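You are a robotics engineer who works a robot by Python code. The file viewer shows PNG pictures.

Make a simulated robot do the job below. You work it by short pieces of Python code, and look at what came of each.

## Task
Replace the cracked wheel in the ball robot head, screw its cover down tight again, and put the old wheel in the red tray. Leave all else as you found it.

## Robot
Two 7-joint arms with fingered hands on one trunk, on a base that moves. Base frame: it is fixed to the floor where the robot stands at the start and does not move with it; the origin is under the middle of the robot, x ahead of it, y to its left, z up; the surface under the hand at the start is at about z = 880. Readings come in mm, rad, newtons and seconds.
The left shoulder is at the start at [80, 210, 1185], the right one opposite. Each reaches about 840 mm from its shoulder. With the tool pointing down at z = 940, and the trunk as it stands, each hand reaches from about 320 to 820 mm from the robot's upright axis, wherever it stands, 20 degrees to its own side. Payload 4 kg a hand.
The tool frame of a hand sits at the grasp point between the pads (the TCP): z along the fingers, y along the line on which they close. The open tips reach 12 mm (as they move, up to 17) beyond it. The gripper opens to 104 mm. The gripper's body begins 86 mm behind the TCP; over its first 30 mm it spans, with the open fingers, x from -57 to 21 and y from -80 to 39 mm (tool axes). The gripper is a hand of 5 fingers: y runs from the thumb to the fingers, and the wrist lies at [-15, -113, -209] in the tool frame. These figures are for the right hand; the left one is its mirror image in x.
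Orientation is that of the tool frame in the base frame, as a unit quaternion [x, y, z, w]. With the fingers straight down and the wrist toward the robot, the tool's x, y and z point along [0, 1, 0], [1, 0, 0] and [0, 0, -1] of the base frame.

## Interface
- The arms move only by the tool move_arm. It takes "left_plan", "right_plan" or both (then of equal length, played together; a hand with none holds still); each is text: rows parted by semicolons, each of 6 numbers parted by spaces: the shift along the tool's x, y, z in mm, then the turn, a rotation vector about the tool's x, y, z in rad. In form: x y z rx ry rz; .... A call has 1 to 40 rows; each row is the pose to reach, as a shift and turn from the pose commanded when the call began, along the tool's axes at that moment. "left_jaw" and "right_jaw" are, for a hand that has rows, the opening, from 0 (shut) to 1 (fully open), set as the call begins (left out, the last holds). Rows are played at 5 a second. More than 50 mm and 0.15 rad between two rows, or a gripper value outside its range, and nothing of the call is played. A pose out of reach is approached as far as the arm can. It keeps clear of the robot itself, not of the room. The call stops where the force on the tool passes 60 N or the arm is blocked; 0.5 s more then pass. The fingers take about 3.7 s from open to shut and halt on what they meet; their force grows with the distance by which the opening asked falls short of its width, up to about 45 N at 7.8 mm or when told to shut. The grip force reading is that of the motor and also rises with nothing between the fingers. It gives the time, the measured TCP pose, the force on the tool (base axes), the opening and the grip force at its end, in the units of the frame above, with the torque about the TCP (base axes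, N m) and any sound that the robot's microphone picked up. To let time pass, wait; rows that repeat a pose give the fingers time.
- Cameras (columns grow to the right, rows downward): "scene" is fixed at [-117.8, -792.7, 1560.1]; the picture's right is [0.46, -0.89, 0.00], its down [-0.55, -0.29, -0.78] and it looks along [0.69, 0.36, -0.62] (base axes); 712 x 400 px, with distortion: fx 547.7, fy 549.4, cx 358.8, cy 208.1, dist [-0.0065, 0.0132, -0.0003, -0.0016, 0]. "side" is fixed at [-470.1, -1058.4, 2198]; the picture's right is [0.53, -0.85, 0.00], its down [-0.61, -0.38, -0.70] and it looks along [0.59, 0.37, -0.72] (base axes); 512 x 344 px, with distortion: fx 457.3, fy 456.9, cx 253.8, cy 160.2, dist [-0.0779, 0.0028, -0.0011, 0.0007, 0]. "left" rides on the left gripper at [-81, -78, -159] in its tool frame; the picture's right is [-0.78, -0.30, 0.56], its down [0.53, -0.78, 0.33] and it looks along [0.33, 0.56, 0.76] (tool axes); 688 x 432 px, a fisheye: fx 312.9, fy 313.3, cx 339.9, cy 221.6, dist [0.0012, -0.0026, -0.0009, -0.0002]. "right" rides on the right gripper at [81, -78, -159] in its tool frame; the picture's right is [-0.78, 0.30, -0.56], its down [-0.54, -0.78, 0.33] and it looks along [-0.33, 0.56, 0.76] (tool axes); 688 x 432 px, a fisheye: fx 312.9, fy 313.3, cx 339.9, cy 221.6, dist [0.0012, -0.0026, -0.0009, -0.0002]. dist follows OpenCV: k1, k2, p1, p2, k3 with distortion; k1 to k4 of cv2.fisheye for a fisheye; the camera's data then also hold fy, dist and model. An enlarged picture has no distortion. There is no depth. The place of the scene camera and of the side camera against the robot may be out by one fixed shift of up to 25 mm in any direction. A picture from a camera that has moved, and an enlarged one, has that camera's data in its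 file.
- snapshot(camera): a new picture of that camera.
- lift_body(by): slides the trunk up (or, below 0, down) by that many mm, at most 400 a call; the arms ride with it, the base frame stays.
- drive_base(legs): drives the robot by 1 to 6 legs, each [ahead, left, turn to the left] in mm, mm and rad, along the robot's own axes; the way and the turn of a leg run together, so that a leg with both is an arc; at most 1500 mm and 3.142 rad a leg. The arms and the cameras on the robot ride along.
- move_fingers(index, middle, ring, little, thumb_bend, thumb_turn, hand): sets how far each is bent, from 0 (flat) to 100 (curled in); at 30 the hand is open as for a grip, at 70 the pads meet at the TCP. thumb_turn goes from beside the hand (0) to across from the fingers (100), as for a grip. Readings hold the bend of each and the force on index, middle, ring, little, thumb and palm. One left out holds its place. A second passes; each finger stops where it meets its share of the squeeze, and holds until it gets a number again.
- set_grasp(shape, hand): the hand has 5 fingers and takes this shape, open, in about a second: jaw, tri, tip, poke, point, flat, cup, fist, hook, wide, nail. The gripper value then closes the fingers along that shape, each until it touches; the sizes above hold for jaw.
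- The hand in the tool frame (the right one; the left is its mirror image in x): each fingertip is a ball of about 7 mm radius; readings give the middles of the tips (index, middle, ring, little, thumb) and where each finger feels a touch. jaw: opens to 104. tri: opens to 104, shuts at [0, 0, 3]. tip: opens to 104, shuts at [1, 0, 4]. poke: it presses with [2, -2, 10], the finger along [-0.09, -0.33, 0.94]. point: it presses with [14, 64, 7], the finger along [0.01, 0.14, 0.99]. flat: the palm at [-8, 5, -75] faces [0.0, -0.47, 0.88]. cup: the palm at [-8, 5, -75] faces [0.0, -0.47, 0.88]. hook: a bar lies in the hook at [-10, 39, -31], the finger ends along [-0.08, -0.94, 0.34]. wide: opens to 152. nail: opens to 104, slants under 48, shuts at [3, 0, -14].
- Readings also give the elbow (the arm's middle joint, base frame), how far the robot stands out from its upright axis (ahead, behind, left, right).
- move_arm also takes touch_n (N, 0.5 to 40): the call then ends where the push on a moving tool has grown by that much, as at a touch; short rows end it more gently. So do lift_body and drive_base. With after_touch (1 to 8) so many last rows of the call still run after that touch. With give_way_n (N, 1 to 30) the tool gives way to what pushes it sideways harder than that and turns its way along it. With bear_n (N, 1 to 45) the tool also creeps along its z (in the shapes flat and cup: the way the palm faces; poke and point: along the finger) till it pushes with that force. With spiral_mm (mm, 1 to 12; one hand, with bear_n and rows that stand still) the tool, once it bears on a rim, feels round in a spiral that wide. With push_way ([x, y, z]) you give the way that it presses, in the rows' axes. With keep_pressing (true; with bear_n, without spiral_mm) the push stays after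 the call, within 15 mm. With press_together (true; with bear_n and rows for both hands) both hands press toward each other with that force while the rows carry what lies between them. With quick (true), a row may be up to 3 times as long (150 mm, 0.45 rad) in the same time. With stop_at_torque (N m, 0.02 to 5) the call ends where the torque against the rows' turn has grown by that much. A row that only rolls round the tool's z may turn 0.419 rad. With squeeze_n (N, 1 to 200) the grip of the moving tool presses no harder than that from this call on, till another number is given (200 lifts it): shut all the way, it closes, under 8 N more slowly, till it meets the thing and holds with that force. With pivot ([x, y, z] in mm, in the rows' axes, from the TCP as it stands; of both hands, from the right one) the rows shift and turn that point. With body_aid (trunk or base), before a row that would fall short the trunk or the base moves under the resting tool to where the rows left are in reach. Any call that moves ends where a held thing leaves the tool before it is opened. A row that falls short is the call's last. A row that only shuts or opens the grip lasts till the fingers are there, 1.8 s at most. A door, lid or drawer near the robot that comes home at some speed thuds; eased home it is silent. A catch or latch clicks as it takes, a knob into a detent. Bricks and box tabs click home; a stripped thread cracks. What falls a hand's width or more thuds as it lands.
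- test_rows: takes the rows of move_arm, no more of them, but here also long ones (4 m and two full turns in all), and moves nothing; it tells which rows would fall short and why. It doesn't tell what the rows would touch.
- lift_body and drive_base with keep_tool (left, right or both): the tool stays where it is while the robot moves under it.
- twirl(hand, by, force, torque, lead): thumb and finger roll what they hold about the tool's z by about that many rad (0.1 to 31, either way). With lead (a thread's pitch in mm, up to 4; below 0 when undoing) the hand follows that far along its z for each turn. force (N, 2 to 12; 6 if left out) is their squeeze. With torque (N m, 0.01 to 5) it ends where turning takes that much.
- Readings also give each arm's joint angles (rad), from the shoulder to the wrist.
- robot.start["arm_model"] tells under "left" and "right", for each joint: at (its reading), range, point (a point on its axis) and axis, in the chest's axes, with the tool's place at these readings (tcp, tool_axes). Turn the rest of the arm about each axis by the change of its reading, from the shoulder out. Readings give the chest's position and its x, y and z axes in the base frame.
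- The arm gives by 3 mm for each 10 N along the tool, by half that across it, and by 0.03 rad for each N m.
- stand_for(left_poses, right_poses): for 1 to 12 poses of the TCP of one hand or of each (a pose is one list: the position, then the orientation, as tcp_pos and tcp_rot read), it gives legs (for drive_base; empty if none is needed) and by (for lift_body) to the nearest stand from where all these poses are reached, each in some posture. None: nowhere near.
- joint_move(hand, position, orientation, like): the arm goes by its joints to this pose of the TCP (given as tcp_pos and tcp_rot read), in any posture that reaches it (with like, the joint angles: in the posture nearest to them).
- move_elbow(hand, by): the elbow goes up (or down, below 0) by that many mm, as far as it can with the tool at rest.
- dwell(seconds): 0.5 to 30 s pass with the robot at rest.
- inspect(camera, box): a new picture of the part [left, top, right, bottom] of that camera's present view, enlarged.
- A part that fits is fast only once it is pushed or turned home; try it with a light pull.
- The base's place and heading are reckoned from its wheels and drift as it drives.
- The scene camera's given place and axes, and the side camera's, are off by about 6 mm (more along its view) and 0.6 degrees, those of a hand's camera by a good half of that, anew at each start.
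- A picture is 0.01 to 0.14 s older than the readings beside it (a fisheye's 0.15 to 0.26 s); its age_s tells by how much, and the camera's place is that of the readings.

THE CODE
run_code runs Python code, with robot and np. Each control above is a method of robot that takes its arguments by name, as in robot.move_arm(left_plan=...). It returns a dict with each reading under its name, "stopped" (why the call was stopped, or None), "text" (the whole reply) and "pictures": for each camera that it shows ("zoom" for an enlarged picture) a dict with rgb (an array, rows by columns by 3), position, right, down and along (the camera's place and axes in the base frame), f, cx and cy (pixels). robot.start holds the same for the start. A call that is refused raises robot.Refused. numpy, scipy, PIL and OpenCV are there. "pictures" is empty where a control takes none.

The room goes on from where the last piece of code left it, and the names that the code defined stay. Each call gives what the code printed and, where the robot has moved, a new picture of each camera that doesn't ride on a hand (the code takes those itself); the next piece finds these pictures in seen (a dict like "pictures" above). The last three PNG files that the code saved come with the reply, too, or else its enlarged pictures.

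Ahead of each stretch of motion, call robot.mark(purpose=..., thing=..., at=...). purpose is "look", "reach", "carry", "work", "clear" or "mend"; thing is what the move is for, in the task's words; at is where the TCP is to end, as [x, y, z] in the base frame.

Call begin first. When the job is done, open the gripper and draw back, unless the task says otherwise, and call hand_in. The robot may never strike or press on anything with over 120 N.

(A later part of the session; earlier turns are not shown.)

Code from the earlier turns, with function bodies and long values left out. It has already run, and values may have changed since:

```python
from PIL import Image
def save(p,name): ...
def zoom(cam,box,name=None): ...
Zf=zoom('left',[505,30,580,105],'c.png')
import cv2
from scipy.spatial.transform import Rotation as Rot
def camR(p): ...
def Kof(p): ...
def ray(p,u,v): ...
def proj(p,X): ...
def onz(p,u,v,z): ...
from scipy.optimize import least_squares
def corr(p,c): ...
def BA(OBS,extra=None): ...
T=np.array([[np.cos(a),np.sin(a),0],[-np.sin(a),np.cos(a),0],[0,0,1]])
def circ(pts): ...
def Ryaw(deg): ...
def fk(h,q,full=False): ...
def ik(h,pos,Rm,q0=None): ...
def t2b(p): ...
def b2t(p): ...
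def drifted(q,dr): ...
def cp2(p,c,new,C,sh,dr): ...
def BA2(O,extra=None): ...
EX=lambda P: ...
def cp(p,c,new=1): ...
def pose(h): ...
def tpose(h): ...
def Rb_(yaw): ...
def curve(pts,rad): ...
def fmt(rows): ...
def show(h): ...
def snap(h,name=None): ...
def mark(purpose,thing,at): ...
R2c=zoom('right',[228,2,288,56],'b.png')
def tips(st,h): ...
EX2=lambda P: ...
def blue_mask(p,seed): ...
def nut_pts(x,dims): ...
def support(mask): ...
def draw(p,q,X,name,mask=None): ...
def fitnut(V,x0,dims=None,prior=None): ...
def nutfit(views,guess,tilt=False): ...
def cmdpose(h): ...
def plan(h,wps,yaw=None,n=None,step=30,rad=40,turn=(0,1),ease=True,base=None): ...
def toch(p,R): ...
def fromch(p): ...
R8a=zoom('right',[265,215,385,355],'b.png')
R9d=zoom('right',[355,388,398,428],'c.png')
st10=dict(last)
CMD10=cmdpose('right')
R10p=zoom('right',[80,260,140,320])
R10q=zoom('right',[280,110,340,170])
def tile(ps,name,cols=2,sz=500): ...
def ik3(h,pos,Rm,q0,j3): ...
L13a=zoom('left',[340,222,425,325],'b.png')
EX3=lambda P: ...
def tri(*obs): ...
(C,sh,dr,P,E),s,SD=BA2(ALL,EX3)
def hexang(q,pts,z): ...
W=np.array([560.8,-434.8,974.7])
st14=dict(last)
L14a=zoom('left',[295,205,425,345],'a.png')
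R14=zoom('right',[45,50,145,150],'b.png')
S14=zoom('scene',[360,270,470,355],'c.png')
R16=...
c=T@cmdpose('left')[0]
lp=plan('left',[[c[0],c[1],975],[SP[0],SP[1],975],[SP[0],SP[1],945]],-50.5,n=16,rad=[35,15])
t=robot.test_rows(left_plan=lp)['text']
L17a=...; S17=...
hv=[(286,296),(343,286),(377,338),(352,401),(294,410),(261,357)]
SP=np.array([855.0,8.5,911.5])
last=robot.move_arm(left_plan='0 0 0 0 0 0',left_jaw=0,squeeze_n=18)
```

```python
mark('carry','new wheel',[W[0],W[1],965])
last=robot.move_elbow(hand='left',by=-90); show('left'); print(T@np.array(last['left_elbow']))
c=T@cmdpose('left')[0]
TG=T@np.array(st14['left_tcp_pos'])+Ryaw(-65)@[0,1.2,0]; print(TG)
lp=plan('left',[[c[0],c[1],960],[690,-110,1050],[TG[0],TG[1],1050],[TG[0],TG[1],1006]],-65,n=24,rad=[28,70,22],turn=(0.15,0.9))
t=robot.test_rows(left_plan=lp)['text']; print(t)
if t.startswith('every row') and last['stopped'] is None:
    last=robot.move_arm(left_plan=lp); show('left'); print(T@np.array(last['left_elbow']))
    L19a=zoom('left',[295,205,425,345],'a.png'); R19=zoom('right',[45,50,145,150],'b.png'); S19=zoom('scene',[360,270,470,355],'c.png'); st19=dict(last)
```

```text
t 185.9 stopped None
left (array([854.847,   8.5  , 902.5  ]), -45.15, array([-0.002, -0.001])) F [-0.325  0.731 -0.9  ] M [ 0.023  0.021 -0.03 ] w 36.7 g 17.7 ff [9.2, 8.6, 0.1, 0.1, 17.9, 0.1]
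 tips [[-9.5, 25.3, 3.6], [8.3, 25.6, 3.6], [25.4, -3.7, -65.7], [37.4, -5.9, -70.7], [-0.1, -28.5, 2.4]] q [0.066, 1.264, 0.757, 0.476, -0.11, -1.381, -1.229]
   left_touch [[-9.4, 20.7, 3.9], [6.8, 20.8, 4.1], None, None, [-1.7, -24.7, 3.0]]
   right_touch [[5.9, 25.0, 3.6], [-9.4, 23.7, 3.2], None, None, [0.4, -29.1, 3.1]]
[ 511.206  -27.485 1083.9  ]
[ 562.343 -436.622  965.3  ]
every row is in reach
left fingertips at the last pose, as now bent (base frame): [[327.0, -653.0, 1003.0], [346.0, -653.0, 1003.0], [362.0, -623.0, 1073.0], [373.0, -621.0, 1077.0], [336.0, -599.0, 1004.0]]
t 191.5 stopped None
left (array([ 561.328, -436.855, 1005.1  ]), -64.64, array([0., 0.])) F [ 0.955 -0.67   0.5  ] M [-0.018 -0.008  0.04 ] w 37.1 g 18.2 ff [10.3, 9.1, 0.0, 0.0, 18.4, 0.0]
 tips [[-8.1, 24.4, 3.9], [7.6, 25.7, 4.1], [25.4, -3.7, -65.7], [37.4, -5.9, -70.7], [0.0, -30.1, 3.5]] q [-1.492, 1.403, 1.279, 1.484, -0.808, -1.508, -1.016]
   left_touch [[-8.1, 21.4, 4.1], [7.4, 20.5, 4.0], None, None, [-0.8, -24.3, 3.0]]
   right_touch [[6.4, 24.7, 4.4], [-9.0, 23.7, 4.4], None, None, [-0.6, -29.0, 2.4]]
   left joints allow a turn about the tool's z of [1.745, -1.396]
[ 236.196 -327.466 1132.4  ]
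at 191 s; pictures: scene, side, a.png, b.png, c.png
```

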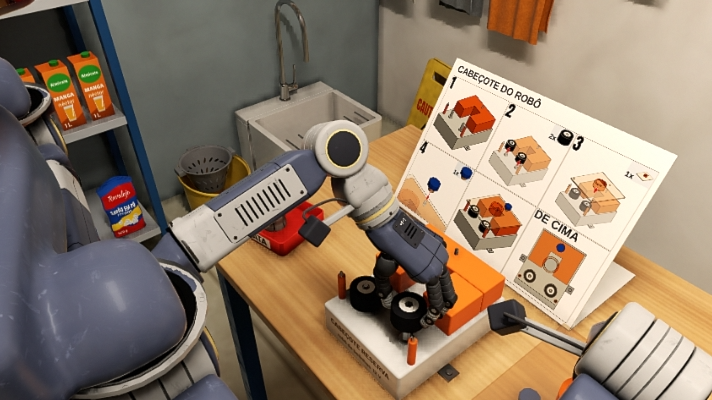

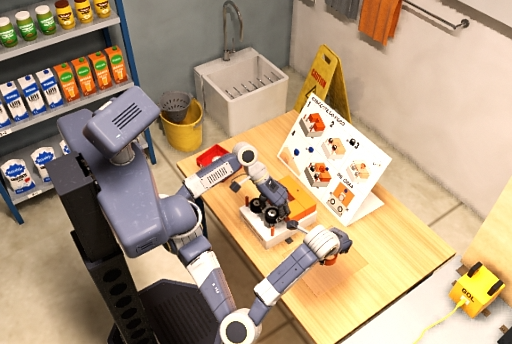

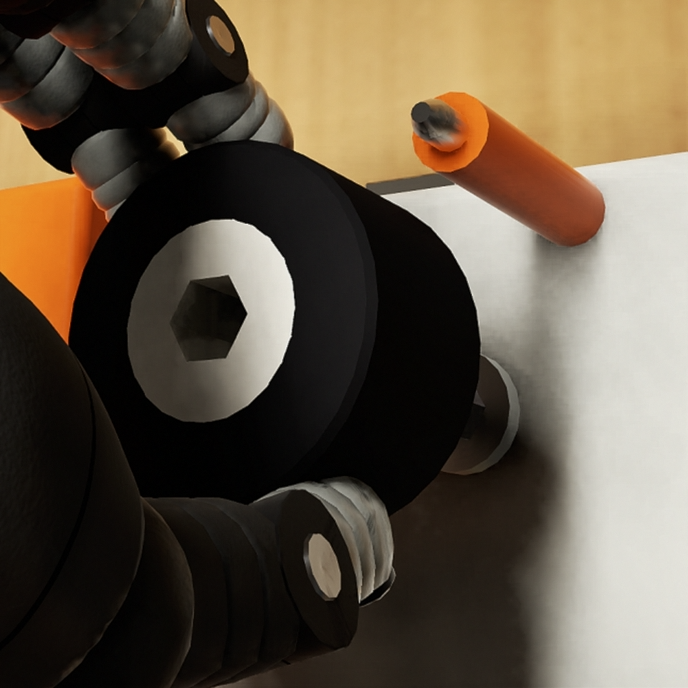

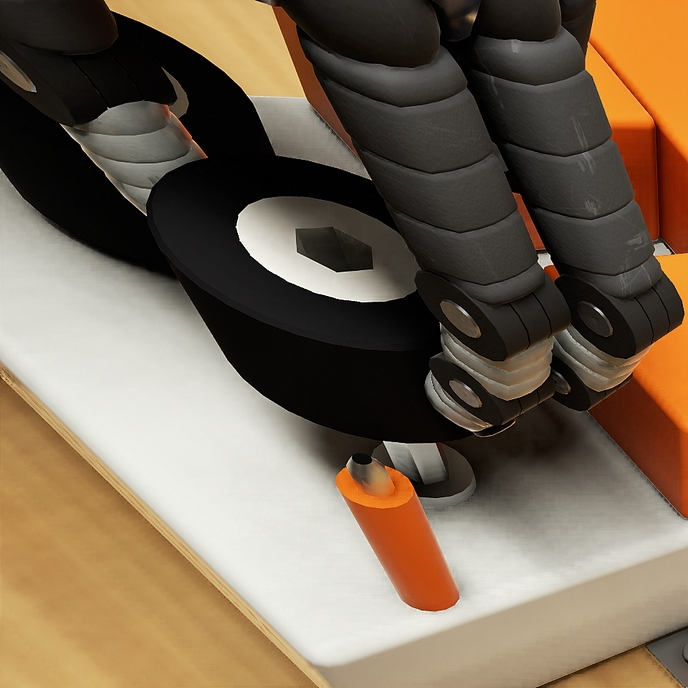

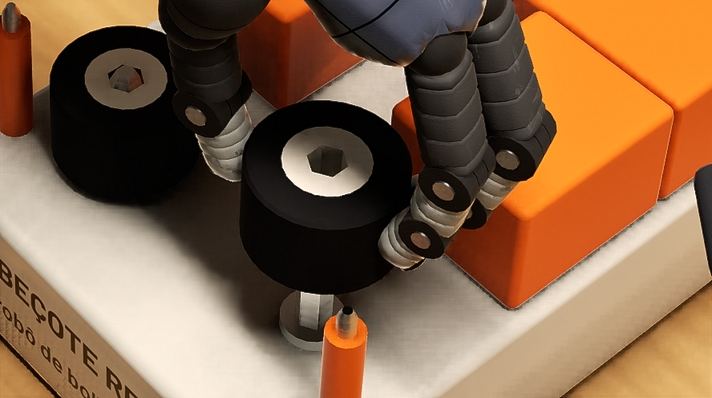

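```python
hv=[(191,280),(229,275),(247,314),(226,358),(187,361),(170,323)]
Xn=tri((cp(L19a,'left'),*np.mean(hv,0)),(cp(R19,'right'),334,249),(cp(S19,'scene'),326,161)); print('new',T@Xn[0],Xn[1])
hv0=[(184,266),(223,261),(241,300),(219,344),(180,348),(163,309)]
Xo=tri((cp(L14a,'left'),*np.mean(hv0,0)),(cp(R14,'right'),390,388),(cp(S14,'scene'),317,250)); print('old seated',T@Xo[0],Xo[1])
print(hexang(cp(L19a,'left'),hv,Xn[0][2]),hexang(cp(L14a,'left'),hv0,Xo[0][2]))
print('R',T@onz(cp(R19,'right'),334,249,Xn[0][2])-T@onz(cp(R14,'right'),390,388,Xo[0][2]),'S',T@onz(cp(S19,'scene'),326,161,Xn[0][2])-T@onz(cp(S14,'scene'),317,250,Xo[0][2]))
print('pin',T@onz(cp(L19a,'left'),421,113,994.4))
print(T@cmdpose('left')[0],tpose('left'))
```

```text
new [ 559.318 -436.84  1016.037] [0.705 0.711 0.214]
old seated [ 560.205 -435.205  976.046] [0.46  0.085 0.538]
(array([ 558.564, -437.053, 1016.037]), array([5.926, 5.94 , 5.844, 5.951, 5.867, 5.896]), np.float64(1.1760961969599102)) (array([ 560.825, -435.248,  976.046]), array([6.083, 6.085, 6.046, 6.011, 6.062, 6.053]), np.float64(0.7123906334262898))
R [-0.214 -1.356 39.99 ] S [-0.33  -1.132 39.99 ]
pin [ 540.416 -468.288  994.4  ]
[ 562.674 -436.806 1006.663] (array([ 561.328, -436.855, 1005.1  ]), -64.64, array([0., 0.]))
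at 191 s; pictures: scene, side
```

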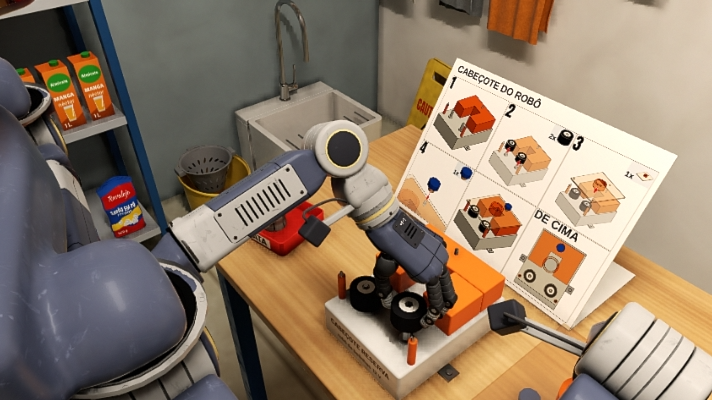

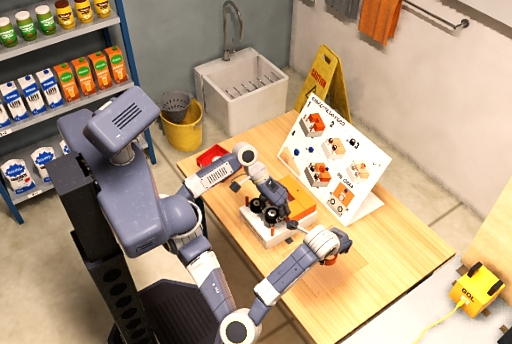

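```python
mark('carry','new wheel, onto its shaft',[562.2,-435.6,965])
last=robot.move_arm(left_plan=plan('left',[[562.3,-435.6,1002],[562.3,-435.6,961]],-65,n=13,rad=2,ease=False),touch_n=8); show('left'); print(T@np.array(last['left_elbow']))
L20a=zoom('left',[295,205,425,345],'a.png'); R20=zoom('right',[45,50,145,150],'b.png'); S20=zoom('scene',[360,270,470,355],'c.png'); st20=dict(last)
```

```text
t 194.9 stopped stopped in row 13 (left hand): the force on the tool changed by as much as was asked; the commanded pose now lies on the row's line, as far along as the tool got
left (array([ 562.811, -436.742,  965.8  ]), -64.64, array([ 0.003, -0.005])) F [ 0.813 -0.842  1.9  ] M [-0.017  0.014  0.01 ] w 37.5 g 18.4 ff [10.6, 9.6, 0.0, 0.0, 18.0, 0.1]
 tips [[-8.1, 24.4, 3.9], [7.6, 25.7, 4.1], [25.4, -3.7, -65.7], [37.4, -5.9, -70.7], [0.0, -30.1, 3.5]] q [-1.508, 1.326, 1.346, 1.496, -0.737, -1.44, -1.049]
   left_touch [[-8.3, 20.9, 4.6], [7.5, 20.9, 3.9], None, None, [-0.8, -25.0, 3.2]]
   right_touch [[6.7, 25.5, 4.2], [-8.8, 23.8, 3.6], None, None, [0.2, -28.5, 2.6]]
   left joints allow a turn about the tool's z of [1.745, -2.443]
   stopped in row 13 (left hand) the force on the tool changed by as much as was asked; the commanded pose now lies on the row's line, as far along as the tool got
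[ 229.625 -325.245 1111.1  ]
at 195 s; pictures: scene, side, a.png, b.png, c.png
```

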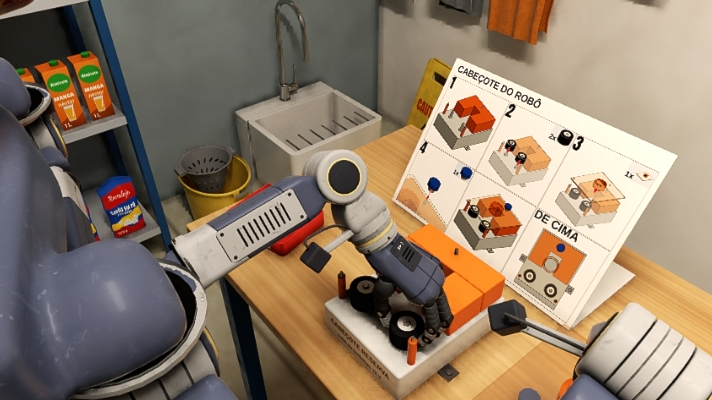

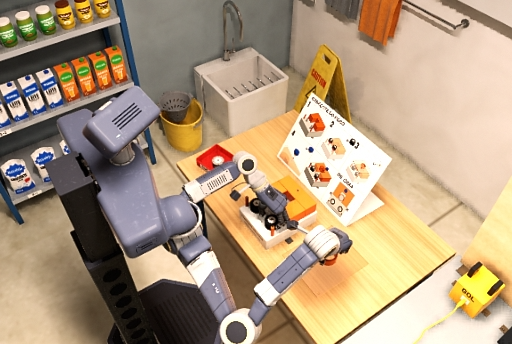

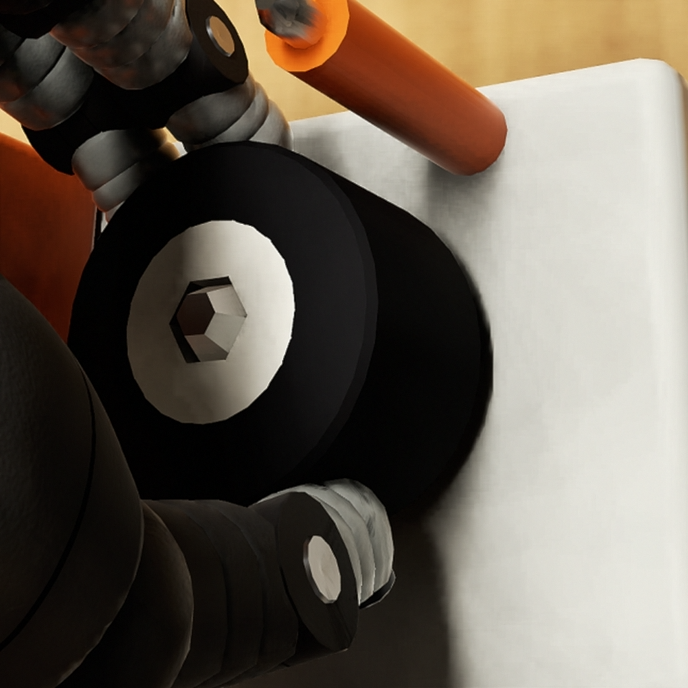

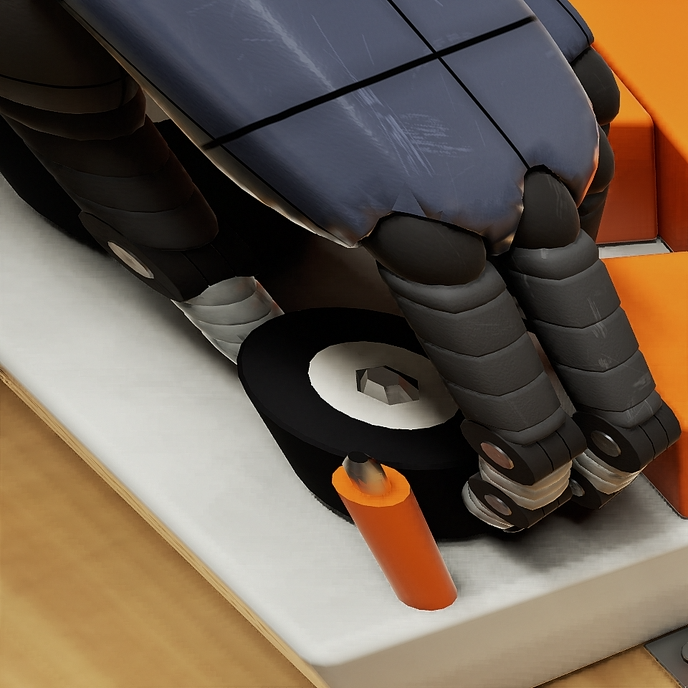

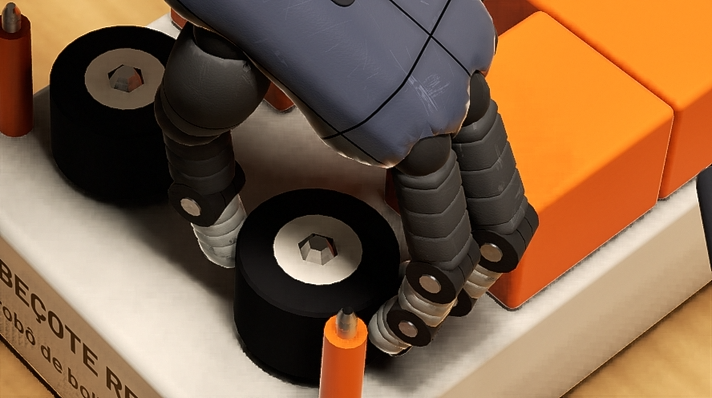

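```python
mark('work','new wheel, pressed home',[562.3,-435.8,965])
last=robot.move_arm(left_plan=fmt([[0]*6]*4),bear_n=14); show('left')
S21=zoom('scene',[360,270,470,355]); R21=zoom('right',[45,50,145,150],'b.png')
def crop(p,b,k=5): return cv2.resize(np.array(p['rgb']).astype(np.uint8)[b[1]:b[3],b[0]:b[2]],None,fx=k,fy=k,interpolation=cv2.INTER_CUBIC)
Image.fromarray(np.hstack([crop(p,[268,205,372,345],4) for p in(S14,S20,S21)])).save('a.png')
```

```text
t 195.8 stopped None
left (array([ 562.871, -435.402,  965.4  ]), -65.1, array([ 0.001, -0.006])) F [-0.396 -0.833 13.   ] M [-0.003  0.031  0.01 ] w 37.6 g 18.7 ff [10.5, 9.3, 0.1, 0.0, 18.8, 0.0]
 tips [[-8.6, 25.4, 2.7], [8.5, 25.0, 3.0], [25.4, -3.7, -65.7], [37.4, -5.9, -70.7], [0.0, -30.1, 3.5]] q [-1.501, 1.323, 1.346, 1.484, -0.73, -1.442, -1.051]
   left_mean force [0.43, -0.71, 9.92]
   left_touch [[-8.1, 21.2, 4.0], [7.0, 20.9, 2.4], None, None, [-1.2, -24.3, 3.5]]
   right_mean force [0.19, -0.21, -2.03]
   right_touch [[6.4, 25.1, 4.4], [-8.9, 23.8, 4.4], None, None, [0.2, -29.0, 2.8]]
   left joints allow a turn about the tool's z of [1.745, -2.443]
at 196 s; pictures: scene, side, b.png, a.png
```

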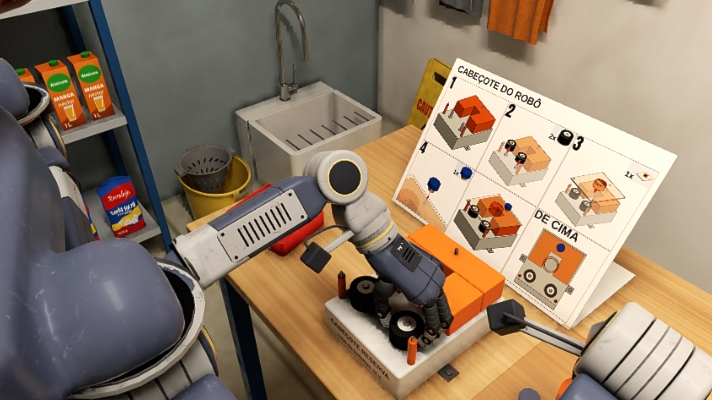

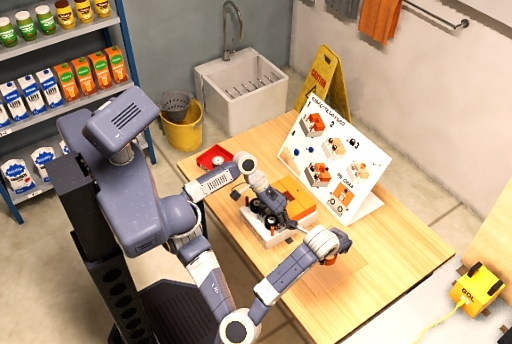

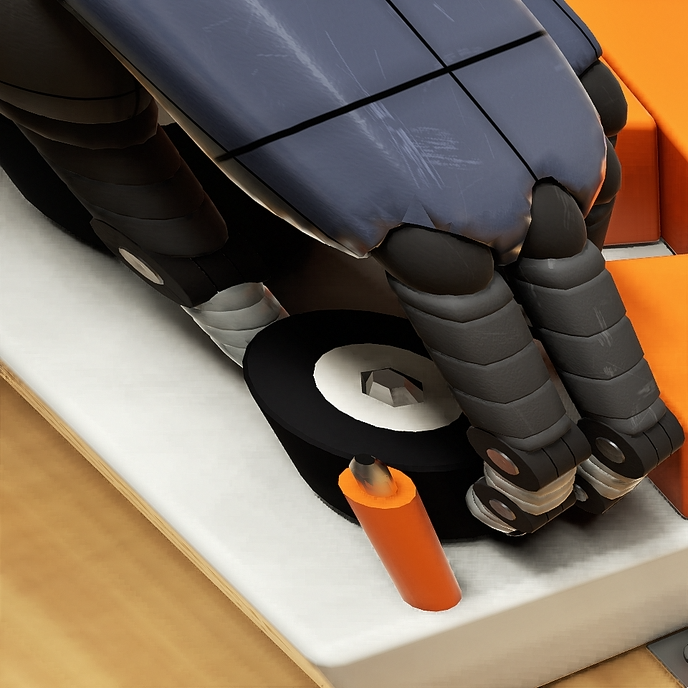

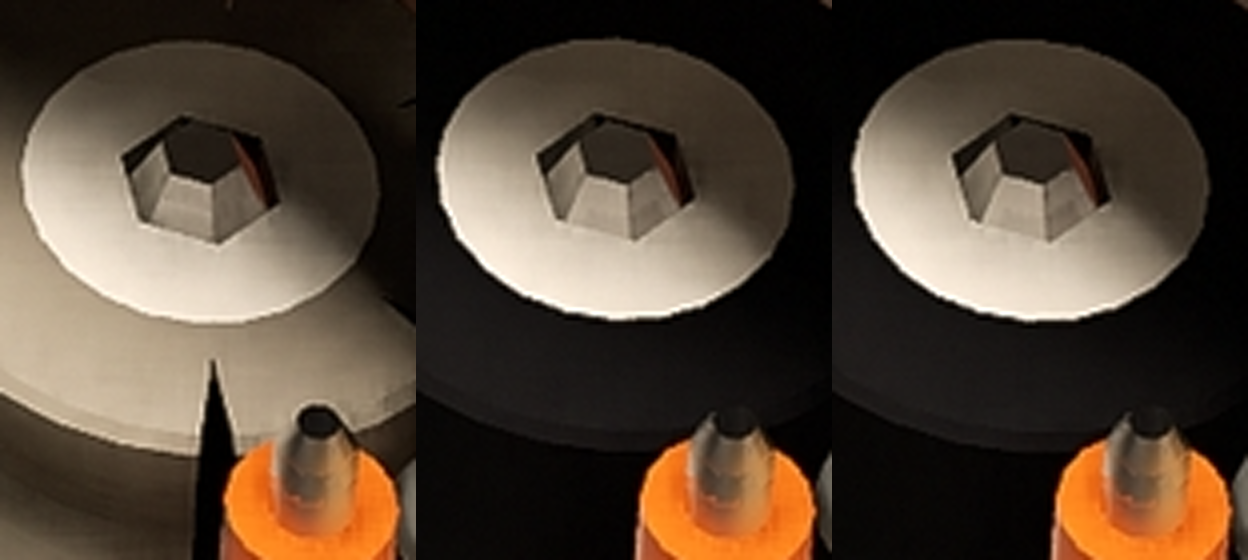

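```python
mark('clear','new wheel',[560,-150,1055])
last=robot.move_arm(left_plan=plan('left',[[562.3,-435.6,965.6]],None,n=1),left_jaw=0.58); show('left')
c=T@cmdpose('left')[0]
COV=T@np.array(st10['right_tcp_pos']); print(COV,T@CMD10[0])
RC=T@CMD10[1]
lp=plan('left',[[c[0],c[1],1055],[560,-150,1055]],-45,n=19,rad=40,turn=(0.25,1))
rp=fmt([[0]*6]*6)+'; '+plan('right',[[COV[0],COV[1],1040],[COV[0],COV[1],1026]],RC,n=13,rad=7)
t=robot.test_rows(left_plan=lp,right_plan=rp)['text']; print(t)
if t.startswith('every row'):
    mark('carry','cover of the ball robot head',COV)
    last=robot.move_arm(left_plan=lp,right_plan=rp); show('left'); show('right')
    R22p=zoom('right',[80,260,140,320]); R22q=zoom('right',[280,110,340,170]); R22a=zoom('right',[250,190,410,360],'b.png')
    tile([R10p,R10q,R22p,R22q],'a.png'); L22=snap('left','c.png'); st22=dict(last)
```

```text
t 196.5 stopped None
left (array([ 562.282, -435.555,  965.1  ]), -65.1, array([-0.004,  0.   ])) F [ 0.355 -0.061  1.4  ] M [-0.035  0.028  0.02 ] w 43.0 g 0.0 ff [0.5, 0.5, 0.1, 0.0, 0.1, 0.0]
 tips [[-10.1, 26.7, 3.9], [8.7, 27.7, 4.1], [25.4, -3.7, -65.7], [37.4, -5.9, -70.7], [-0.5, -31.8, 3.5]] q [-1.499, 1.325, 1.339, 1.487, -0.737, -1.452, -1.049]
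   left_touch [[-7.4, 21.0, 5.0], [5.6, 21.1, 4.0], None, None, None]
   right_touch [[6.8, 24.7, 3.5], [-8.8, 24.2, 4.6], None, None, [0.1, -29.0, 2.0]]
   left joints allow a turn about the tool's z of [1.745, -2.443]
[ 636.559 -389.705 1006.4  ] [ 636.332 -390.806 1007.531]
every row is in reach
left fingertips at the last pose, as now bent (base frame): [[455.0, -400.0, 1052.0], [471.0, -394.0, 1052.0], [472.0, -349.0, 1120.0], [483.0, -343.0, 1124.0], [437.0, -327.0, 1053.0]]
right fingertips at the last pose, as now bent (base frame): [[453.0, -607.0, 1022.0], [452.0, -625.0, 1022.0], [418.0, -639.0, 1091.0], [415.0, -651.0, 1097.0], [390.0, -612.0, 1023.0]]
t 201.2 stopped None
left (array([ 558.9  , -148.223, 1055.7  ]), -45.04, array([0., 0.])) F [ 0.417 -0.69   0.6  ] M [-0.023 -0.021  0.06 ] w 60.8 g 0.1 ff [0.0, 0.0, 0.0, 0.0, 0.0, 0.0]
 tips [[-8.8, 36.7, 4.3], [8.5, 36.8, 3.5], [25.1, -6.7, -55.0], [36.2, -7.8, -62.0], [-0.5, -39.0, 3.1]] q [-1.141, 1.679, 1.299, 2.082, -1.143, -1.836, -1.62]
   right_touch [[6.1, 26.0, 4.2], [-8.2, 24.1, 4.0], None, None, [1.1, -29.5, 3.0]]
   left joints allow a turn about the tool's z of [0.349, -0.524]
   right joints allow a turn about the tool's z of [2.443, -3.316]
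t 201.2 stopped None
right (array([ 636.843, -389.36 , 1025.8  ]), 20.01, array([ 0.002, -0.001])) F [-0.376  0.599 -2.3  ] M [-0.034 -0.07   0.   ] w 45.3 g 15.7 ff [8.3, 8.0, 0.0, 0.0, 15.5, 0.0]
 tips [[8.2, 28.5, 3.6], [-7.5, 29.0, 3.7], [-24.6, -3.7, -64.9], [-36.7, -6.2, -70.9], [1.8, -33.3, 2.7]] q [0.859, 1.323, -1.196, 1.955, 1.07, -1.485, 0.613]
   right_touch [[6.1, 26.0, 4.2], [-8.2, 24.1, 4.0], None, None, [1.1, -29.5, 3.0]]
   left joints allow a turn about the tool's z of [0.349, -0.524]
   right joints allow a turn about the tool's z of [2.443, -3.316]
at 201 s; pictures: scene, side, b.png, a.png, c.png
```

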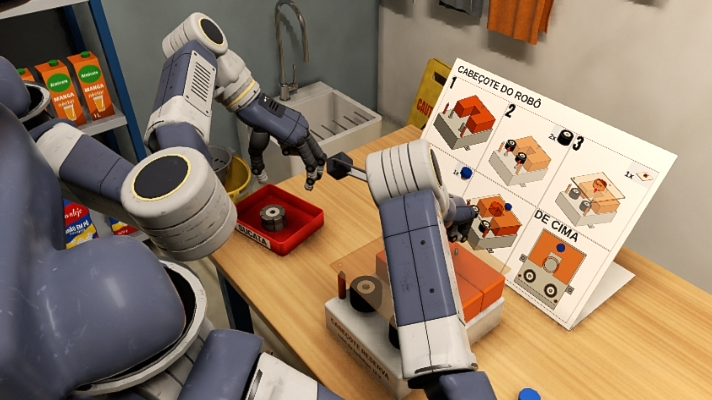

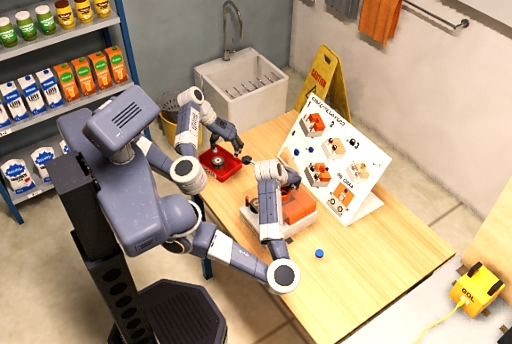

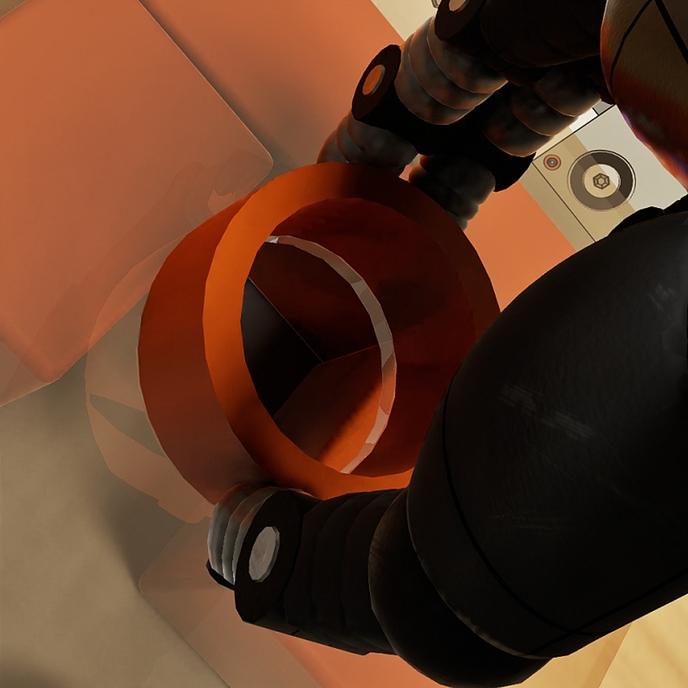

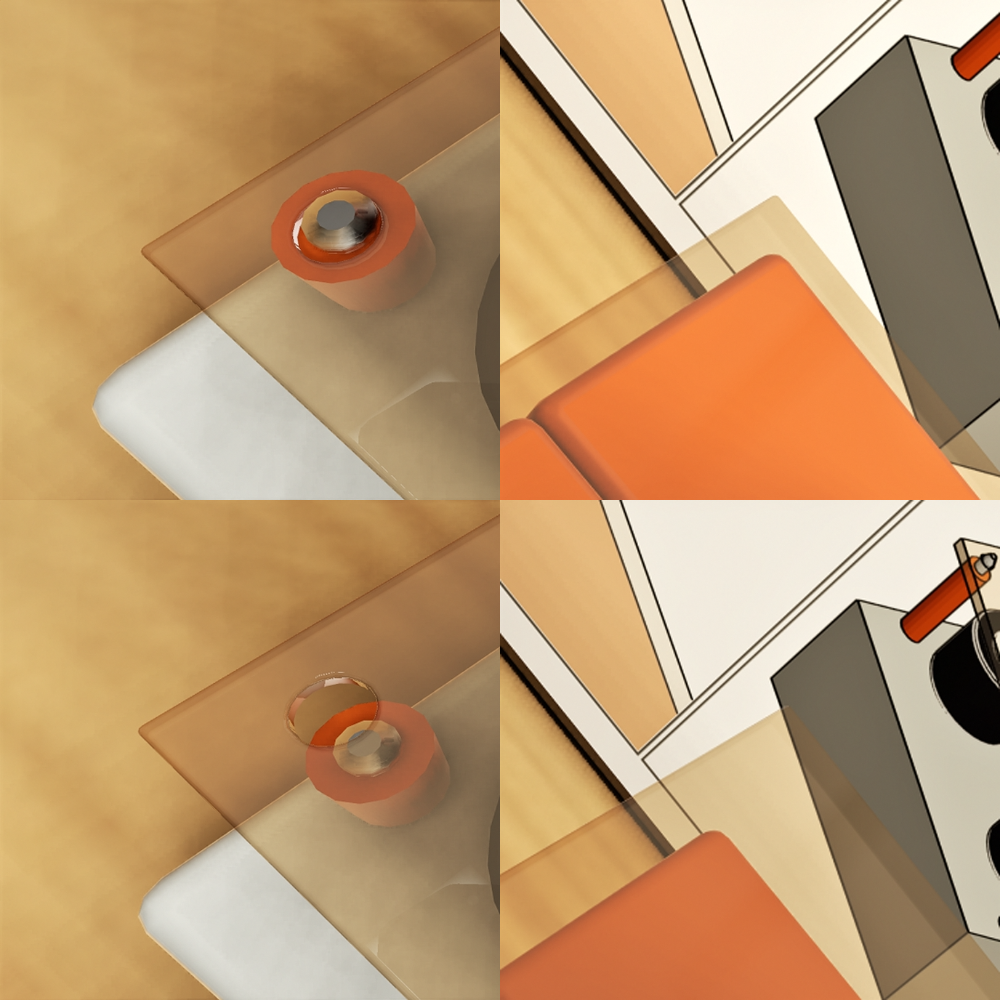

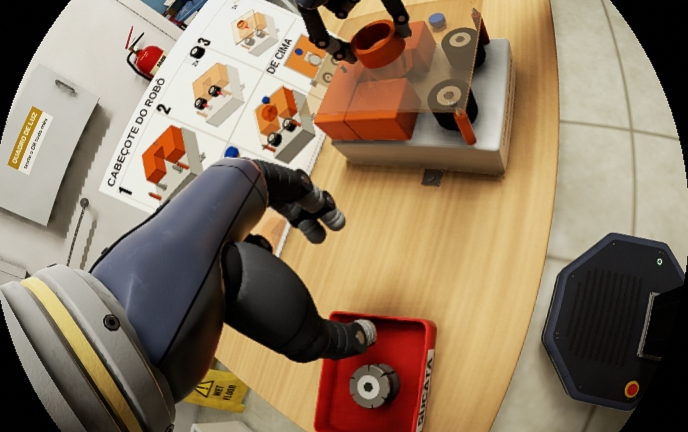

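```python
L22b=zoom('left',[425,0,515,130],'a.png')
L22c=zoom('left',[295,40,385,130],'b.png')
S22a=zoom('scene',[322,245,372,290]); S22b=zoom('scene',[480,250,530,295])
Image.fromarray(np.vstack([S22a['rgb'],S22b['rgb']]).astype(np.uint8)).save('c.png'); print(S22a['rgb'].shape)
```

```text
(398, 712, 3)
at 201 s; pictures: a.png, b.png, c.png
```

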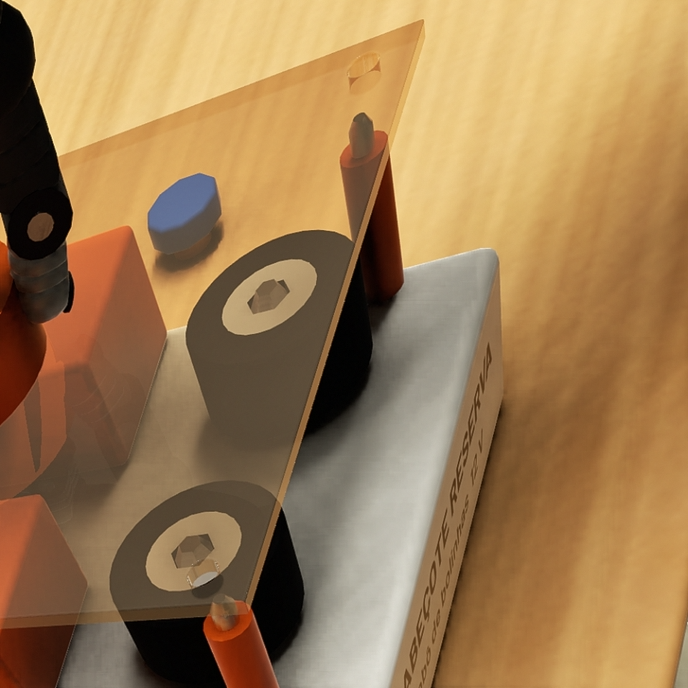

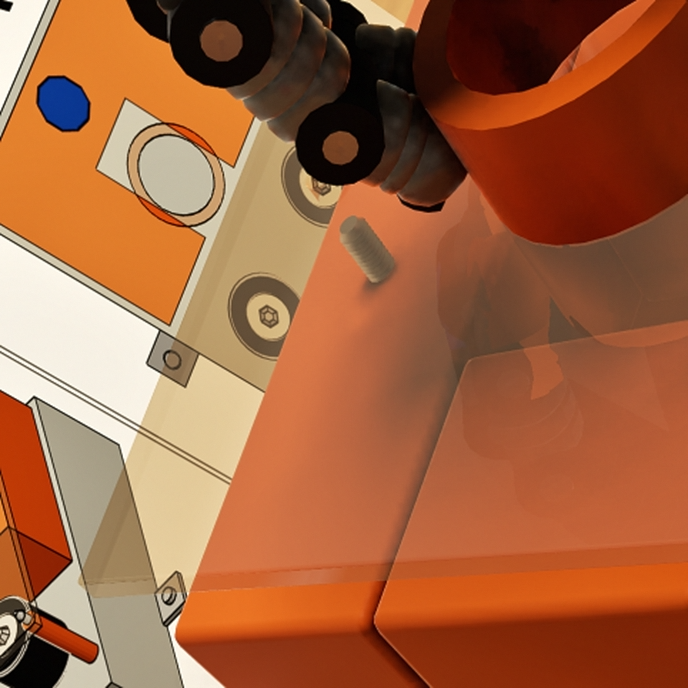

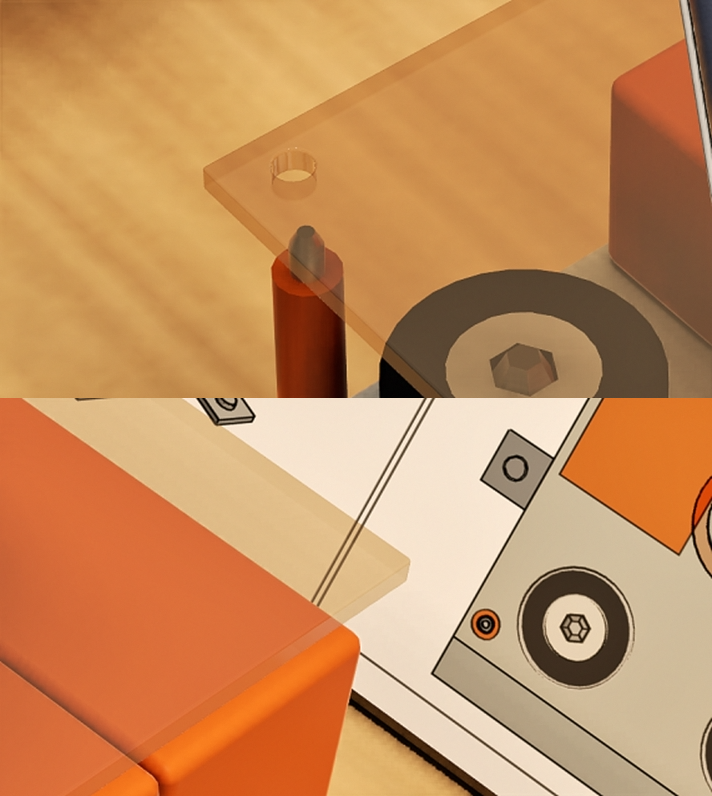

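```python
zt=np.mean([P[n][2] for n in('covFL','covFR','covBL','covBR')])
M={n:np.r_[(T@P[n])[:2],zt] for n in('covFL','covFR','covBL','covBR')}; M['hL']=np.r_[(T@P['pinL'])[:2],zt]; M['hR']=np.r_[(T@P['pinR'])[:2],zt]; M['hS']=np.r_[(T@P['stud'])[:2],zt]
k=688/500
def off(p,c,n,u,v): return np.array([u,v])-proj(cp(p,c),P[n])[0]
def localcam(p,c,n,u,v):
    q=cp(p,c); o,d=ray(q,u,v); w=P[n]-o; e=w-d*(w@d); return e
eR=localcam(R22p,'right','pinL',360*k,244*k); eL1=localcam(L22b,'left','pinR',361,115); eL2=localcam(L22b,'left','pinL',221,599); eL3=localcam(L22c,'left','stud',350,224); eS=localcam(S22a,'scene','pinL',306,231)
print(eR,eL1,eL2,eL3,eS)
def sq(p,c,e):
    q=cp(p,c); q['position']=q['position']+e; return q
ob=[('covFL',sq(R22p,'right',eR),138*k,231*k,1),('hL',sq(R22p,'right',eR),333*k,211*k,2),('covBL',sq(R22q,'right',eR),286*k,205*k,.5),
('covFR',sq(L22b,'left',eL1),423,19,1),('hR',sq(L22b,'left',eL1),363,67,2),('covFL',sq(L22b,'left',eL2),247,604,1),('hL',sq(L22b,'left',eL2),203,572,2),('covBL',sq(L22c,'left',eL3),79,582,.5),
('covFL',sq(S22a,'scene',eS),204,168,1),('hL',sq(S22a,'scene',eS),294,165,2),('covBR',sq(S22b,'scene',eS),410,163,.5)]
c0=np.r_[COV[:2],zt]
def mv(x,X): return Rot.from_rotvec(x[3:]).apply(X-c0)+c0+x[:3]
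def f(x):
    r=[]
    for n,q,u,v,w_ in ob:
        o,d=ray(q,u,v); w=t2b(mv(x,M[n]))-o; r+=list(w_*(w-d*(w@d)))
    return np.array(r)
s=least_squares(f,[0,0,19,0,0,0],x_scale='jac'); XC=s.x; print(s.x[:3],np.degrees(s.x[3:]),np.linalg.norm(s.fun.reshape(-1,3),axis=1))
for n in('hL','hR','hS'): print(n,mv(XC,M[n])-M[n])
pc,Rc_=cmdpose('right'); print(T@pc,(T@Rc_)[:2,2],tpose('right'))
```

```text
[-1.721  0.708 -0.021] [-0.085 -0.597  0.922] [-1.067 -0.892  0.686] [-0.384 -0.235  0.109] [-0.205  0.031 -0.159]
[-1.28   0.752 18.081] [-0.144 -0.101 -1.025] [0.197 0.393 0.448 0.324 0.213 0.725 0.825 0.62  0.471 0.397 0.203]
hL [ 0.065  2.485 17.72 ]
hR [-2.641  2.47  18.102]
hS [-1.278 -0.432 18.198]
[ 636.779 -389.608 1025.77 ] [-0.  0.] (array([ 636.843, -389.36 , 1025.8  ]), 20.01, array([ 0.002, -0.001]))
at 201 s; pictures: scene, side
```

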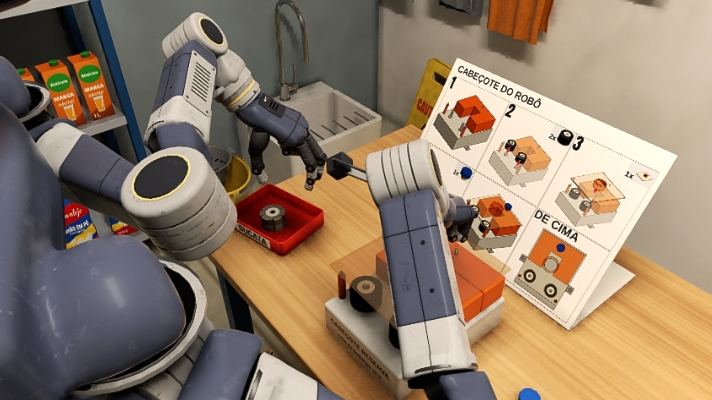

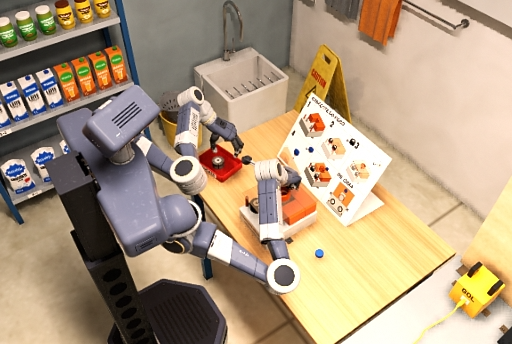

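```python
mark('carry','cover of the ball robot head',[638.1,-390.2,1007.7])
last=robot.move_arm(right_plan=plan('right',[[638.1,-390.25,1023],[638.1,-390.25,1003]],21.05,n=12,rad=1,ease=False,turn=(0,0.16)),touch_n=6); show('right')
R23p=zoom('right',[80,260,140,320]); R23q=zoom('right',[280,110,340,170])
tile([R10p,R10q,R23p,R23q],'a.png'); L23b=zoom('left',[425,0,515,130],'b.png'); L23c=zoom('left',[295,40,385,130],'c.png')
```

```text
t 204.4 stopped stopped in row 12 (right hand): the force on the tool changed by as much as was asked; the commanded pose now lies on the row's line, as far along as the tool got
right (array([ 637.453, -390.731, 1008.2  ]), 20.9, array([-0.001,  0.003])) F [ 0.659  1.716 -0.8  ] M [ 0.013 -0.005 -0.03 ] w 44.8 g 15.9 ff [8.5, 8.6, 0.0, 0.1, 16.2, 0.0]
 tips [[8.2, 28.5, 3.6], [-7.5, 29.0, 3.7], [-24.6, -3.7, -64.9], [-36.7, -6.2, -70.9], [1.8, -33.3, 2.7]] q [0.878, 1.271, -1.236, 1.951, 1.031, -1.443, 0.574]
   right_touch [[7.4, 25.3, 4.5], [-7.7, 22.9, 3.5], None, None, [-0.3, -29.3, 3.5]]
   right joints allow a turn about the tool's z of [2.443, -3.316]
   stopped in row 12 (right hand) the force on the tool changed by as much as was asked; the commanded pose now lies on the row's line, as far along as the tool got
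at 204 s; pictures: scene, side, a.png, b.png, c.png
```

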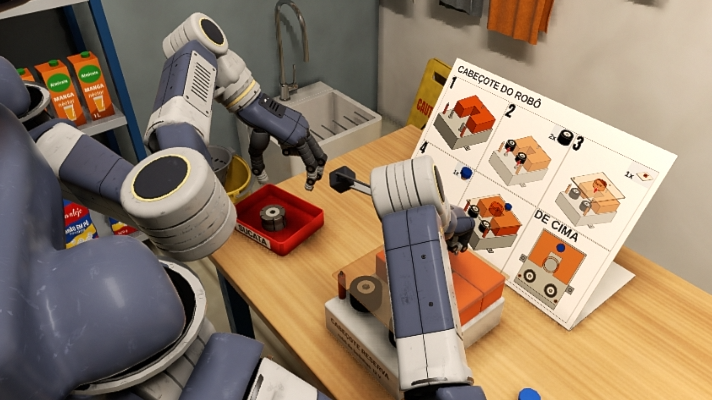

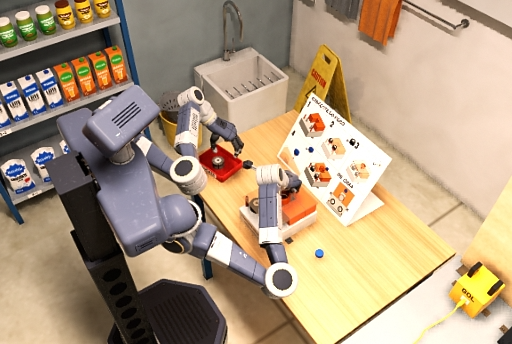

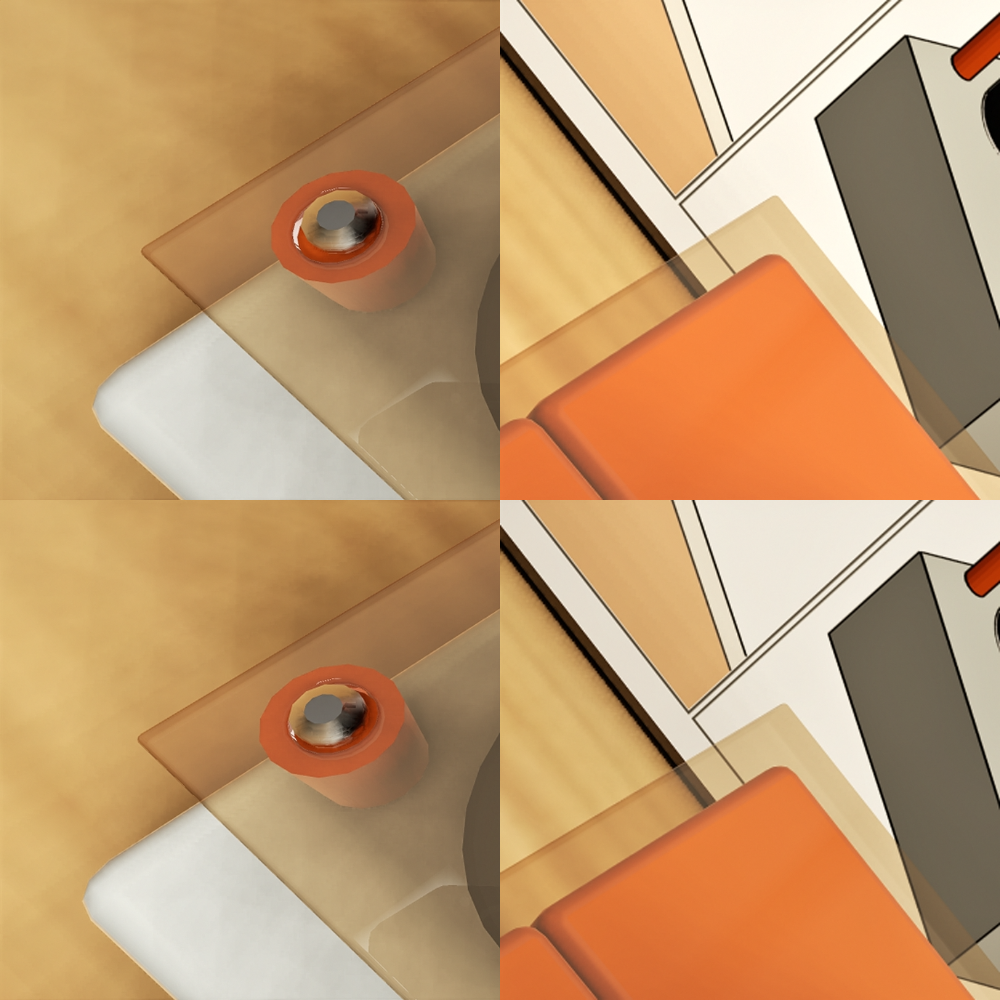

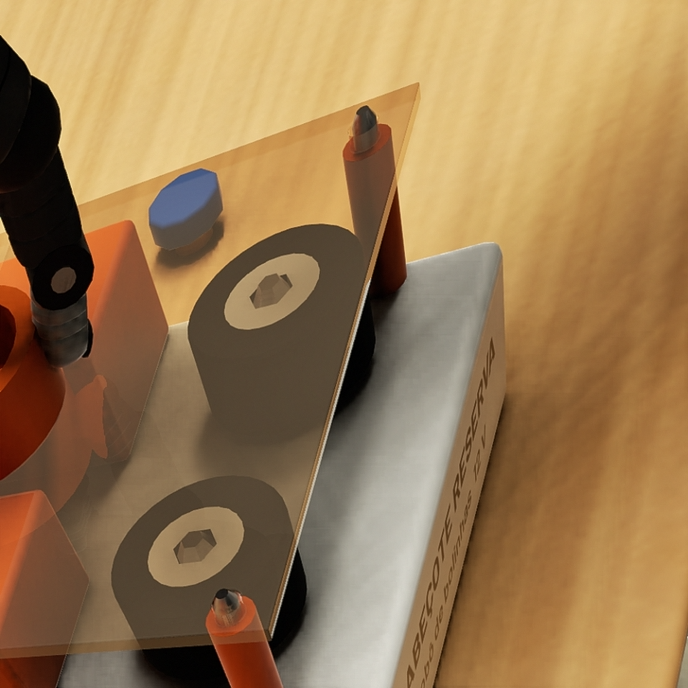

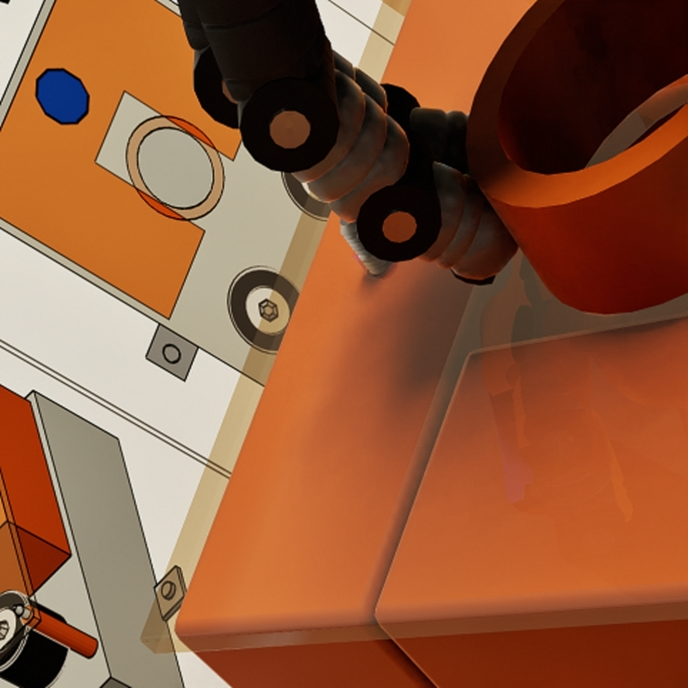

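```python
x,V=nutfit([(R8a,'right'),(R9d,'right')],[649.6,-589,903]); NP=x
mark('clear','cover of the ball robot head',[638,-390,1055])
last=robot.move_arm(right_plan='0 0 0 0 0 0',right_jaw=0.68); show('right')
c=T@cmdpose('right')[0]
mark('reach','thumb nut of the cover',[NP[0],NP[1],900])
last=robot.move_arm(right_plan=plan('right',[[c[0],c[1],1055],[NP[0],NP[1],1055],[NP[0],NP[1],938]],53.4,n=15,rad=[22,60],turn=(0.15,0.95))); show('right')
last=robot.set_grasp(shape='tip',hand='right'); show('right')
R24a=zoom('right',[265,215,385,355],'a.png'); S24=zoom('scene',[320,215,520,385],'b.png'); S24s=zoom('scene',[435,235,480,265],'c.png')
x,V=nutfit([(R24a,'right'),(R8a,'right'),(R9d,'right')],[649.6,-589,903])
x,V=nutfit([(R24a,'right')],[649.6,-589,903])
```

```text
nut [ 649.388 -589.362  904.213   -0.009] deg 35.478492016548614 err 2.748269708686182 in tool [-190.109  -59.715  103.454]
t 205.9 stopped None
right (array([ 637.239, -389.512, 1007.4  ]), 21.07, array([-0.002,  0.001])) F [-0.538 -0.02   0.1  ] M [-0.004  0.009 -0.03 ] w 72.3 g 0.0 ff [0.0, 0.0, 0.0, 0.0, 0.0, 0.0]
 tips [[8.2, 42.5, 4.5], [-8.1, 42.0, 4.3], [-24.8, -7.2, -57.2], [-38.0, -8.4, -63.0], [-0.3, -42.8, 2.5]] q [0.878, 1.269, -1.237, 1.953, 1.03, -1.445, 0.574]
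   left_mean force [-0.06, -0.19, -0.03]
   right_mean force [0.18, -0.04, 0.52]
   right joints allow a turn about the tool's z of [2.443, -3.316]
t 209.2 stopped None
right (array([ 650.418, -588.647,  937.7  ]), 53.31, array([-0.004, -0.002])) F [-0.345  0.284  0.4  ] M [-0.002 -0.045  0.   ] w 72.3 g 0.0 ff [0.1, 0.0, 0.0, 0.1, 0.0, 0.0]
 tips [[8.2, 42.5, 4.5], [-8.1, 42.0, 4.3], [-25.2, -7.8, -55.8], [-35.8, -8.4, -61.8], [-0.3, -42.8, 2.5]] q [1.203, 1.082, -1.093, 1.417, 1.482, -1.496, -0.864]
   right joints allow a turn about the tool's z of [2.094, -2.094]
t 210.1 stopped None
right (array([ 649.505, -589.054,  939.8  ]), 53.31, array([-0.002, -0.004])) F [-0.081  0.183 -0.6  ] M [-0.009 -0.004 -0.03 ] w 96.3 g 0.1 ff [0.1, 0.0, 0.0, 0.1, 0.0, 0.0]
 tips [[-0.3, 56.6, 3.0], [-9.3, -3.8, -41.7], [-25.2, -7.8, -55.8], [-35.8, -8.4, -61.8], [0.0, -59.4, 1.5]] q [1.203, 1.082, -1.093, 1.419, 1.482, -1.497, -0.862]
nut [ 649.054 -589.081  904.448    0.603] deg 34.54218218524013 err 2.742824783906909 in tool [ 0.356 -0.133 35.353]
nut [ 649.081 -588.845  904.089   -0.017] deg 35.01504551438243 err 1.4587483141025974 in tool [ 0.475  0.073 35.71 ]
at 211 s; pictures: scene, side, a.png, b.png, c.png
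```

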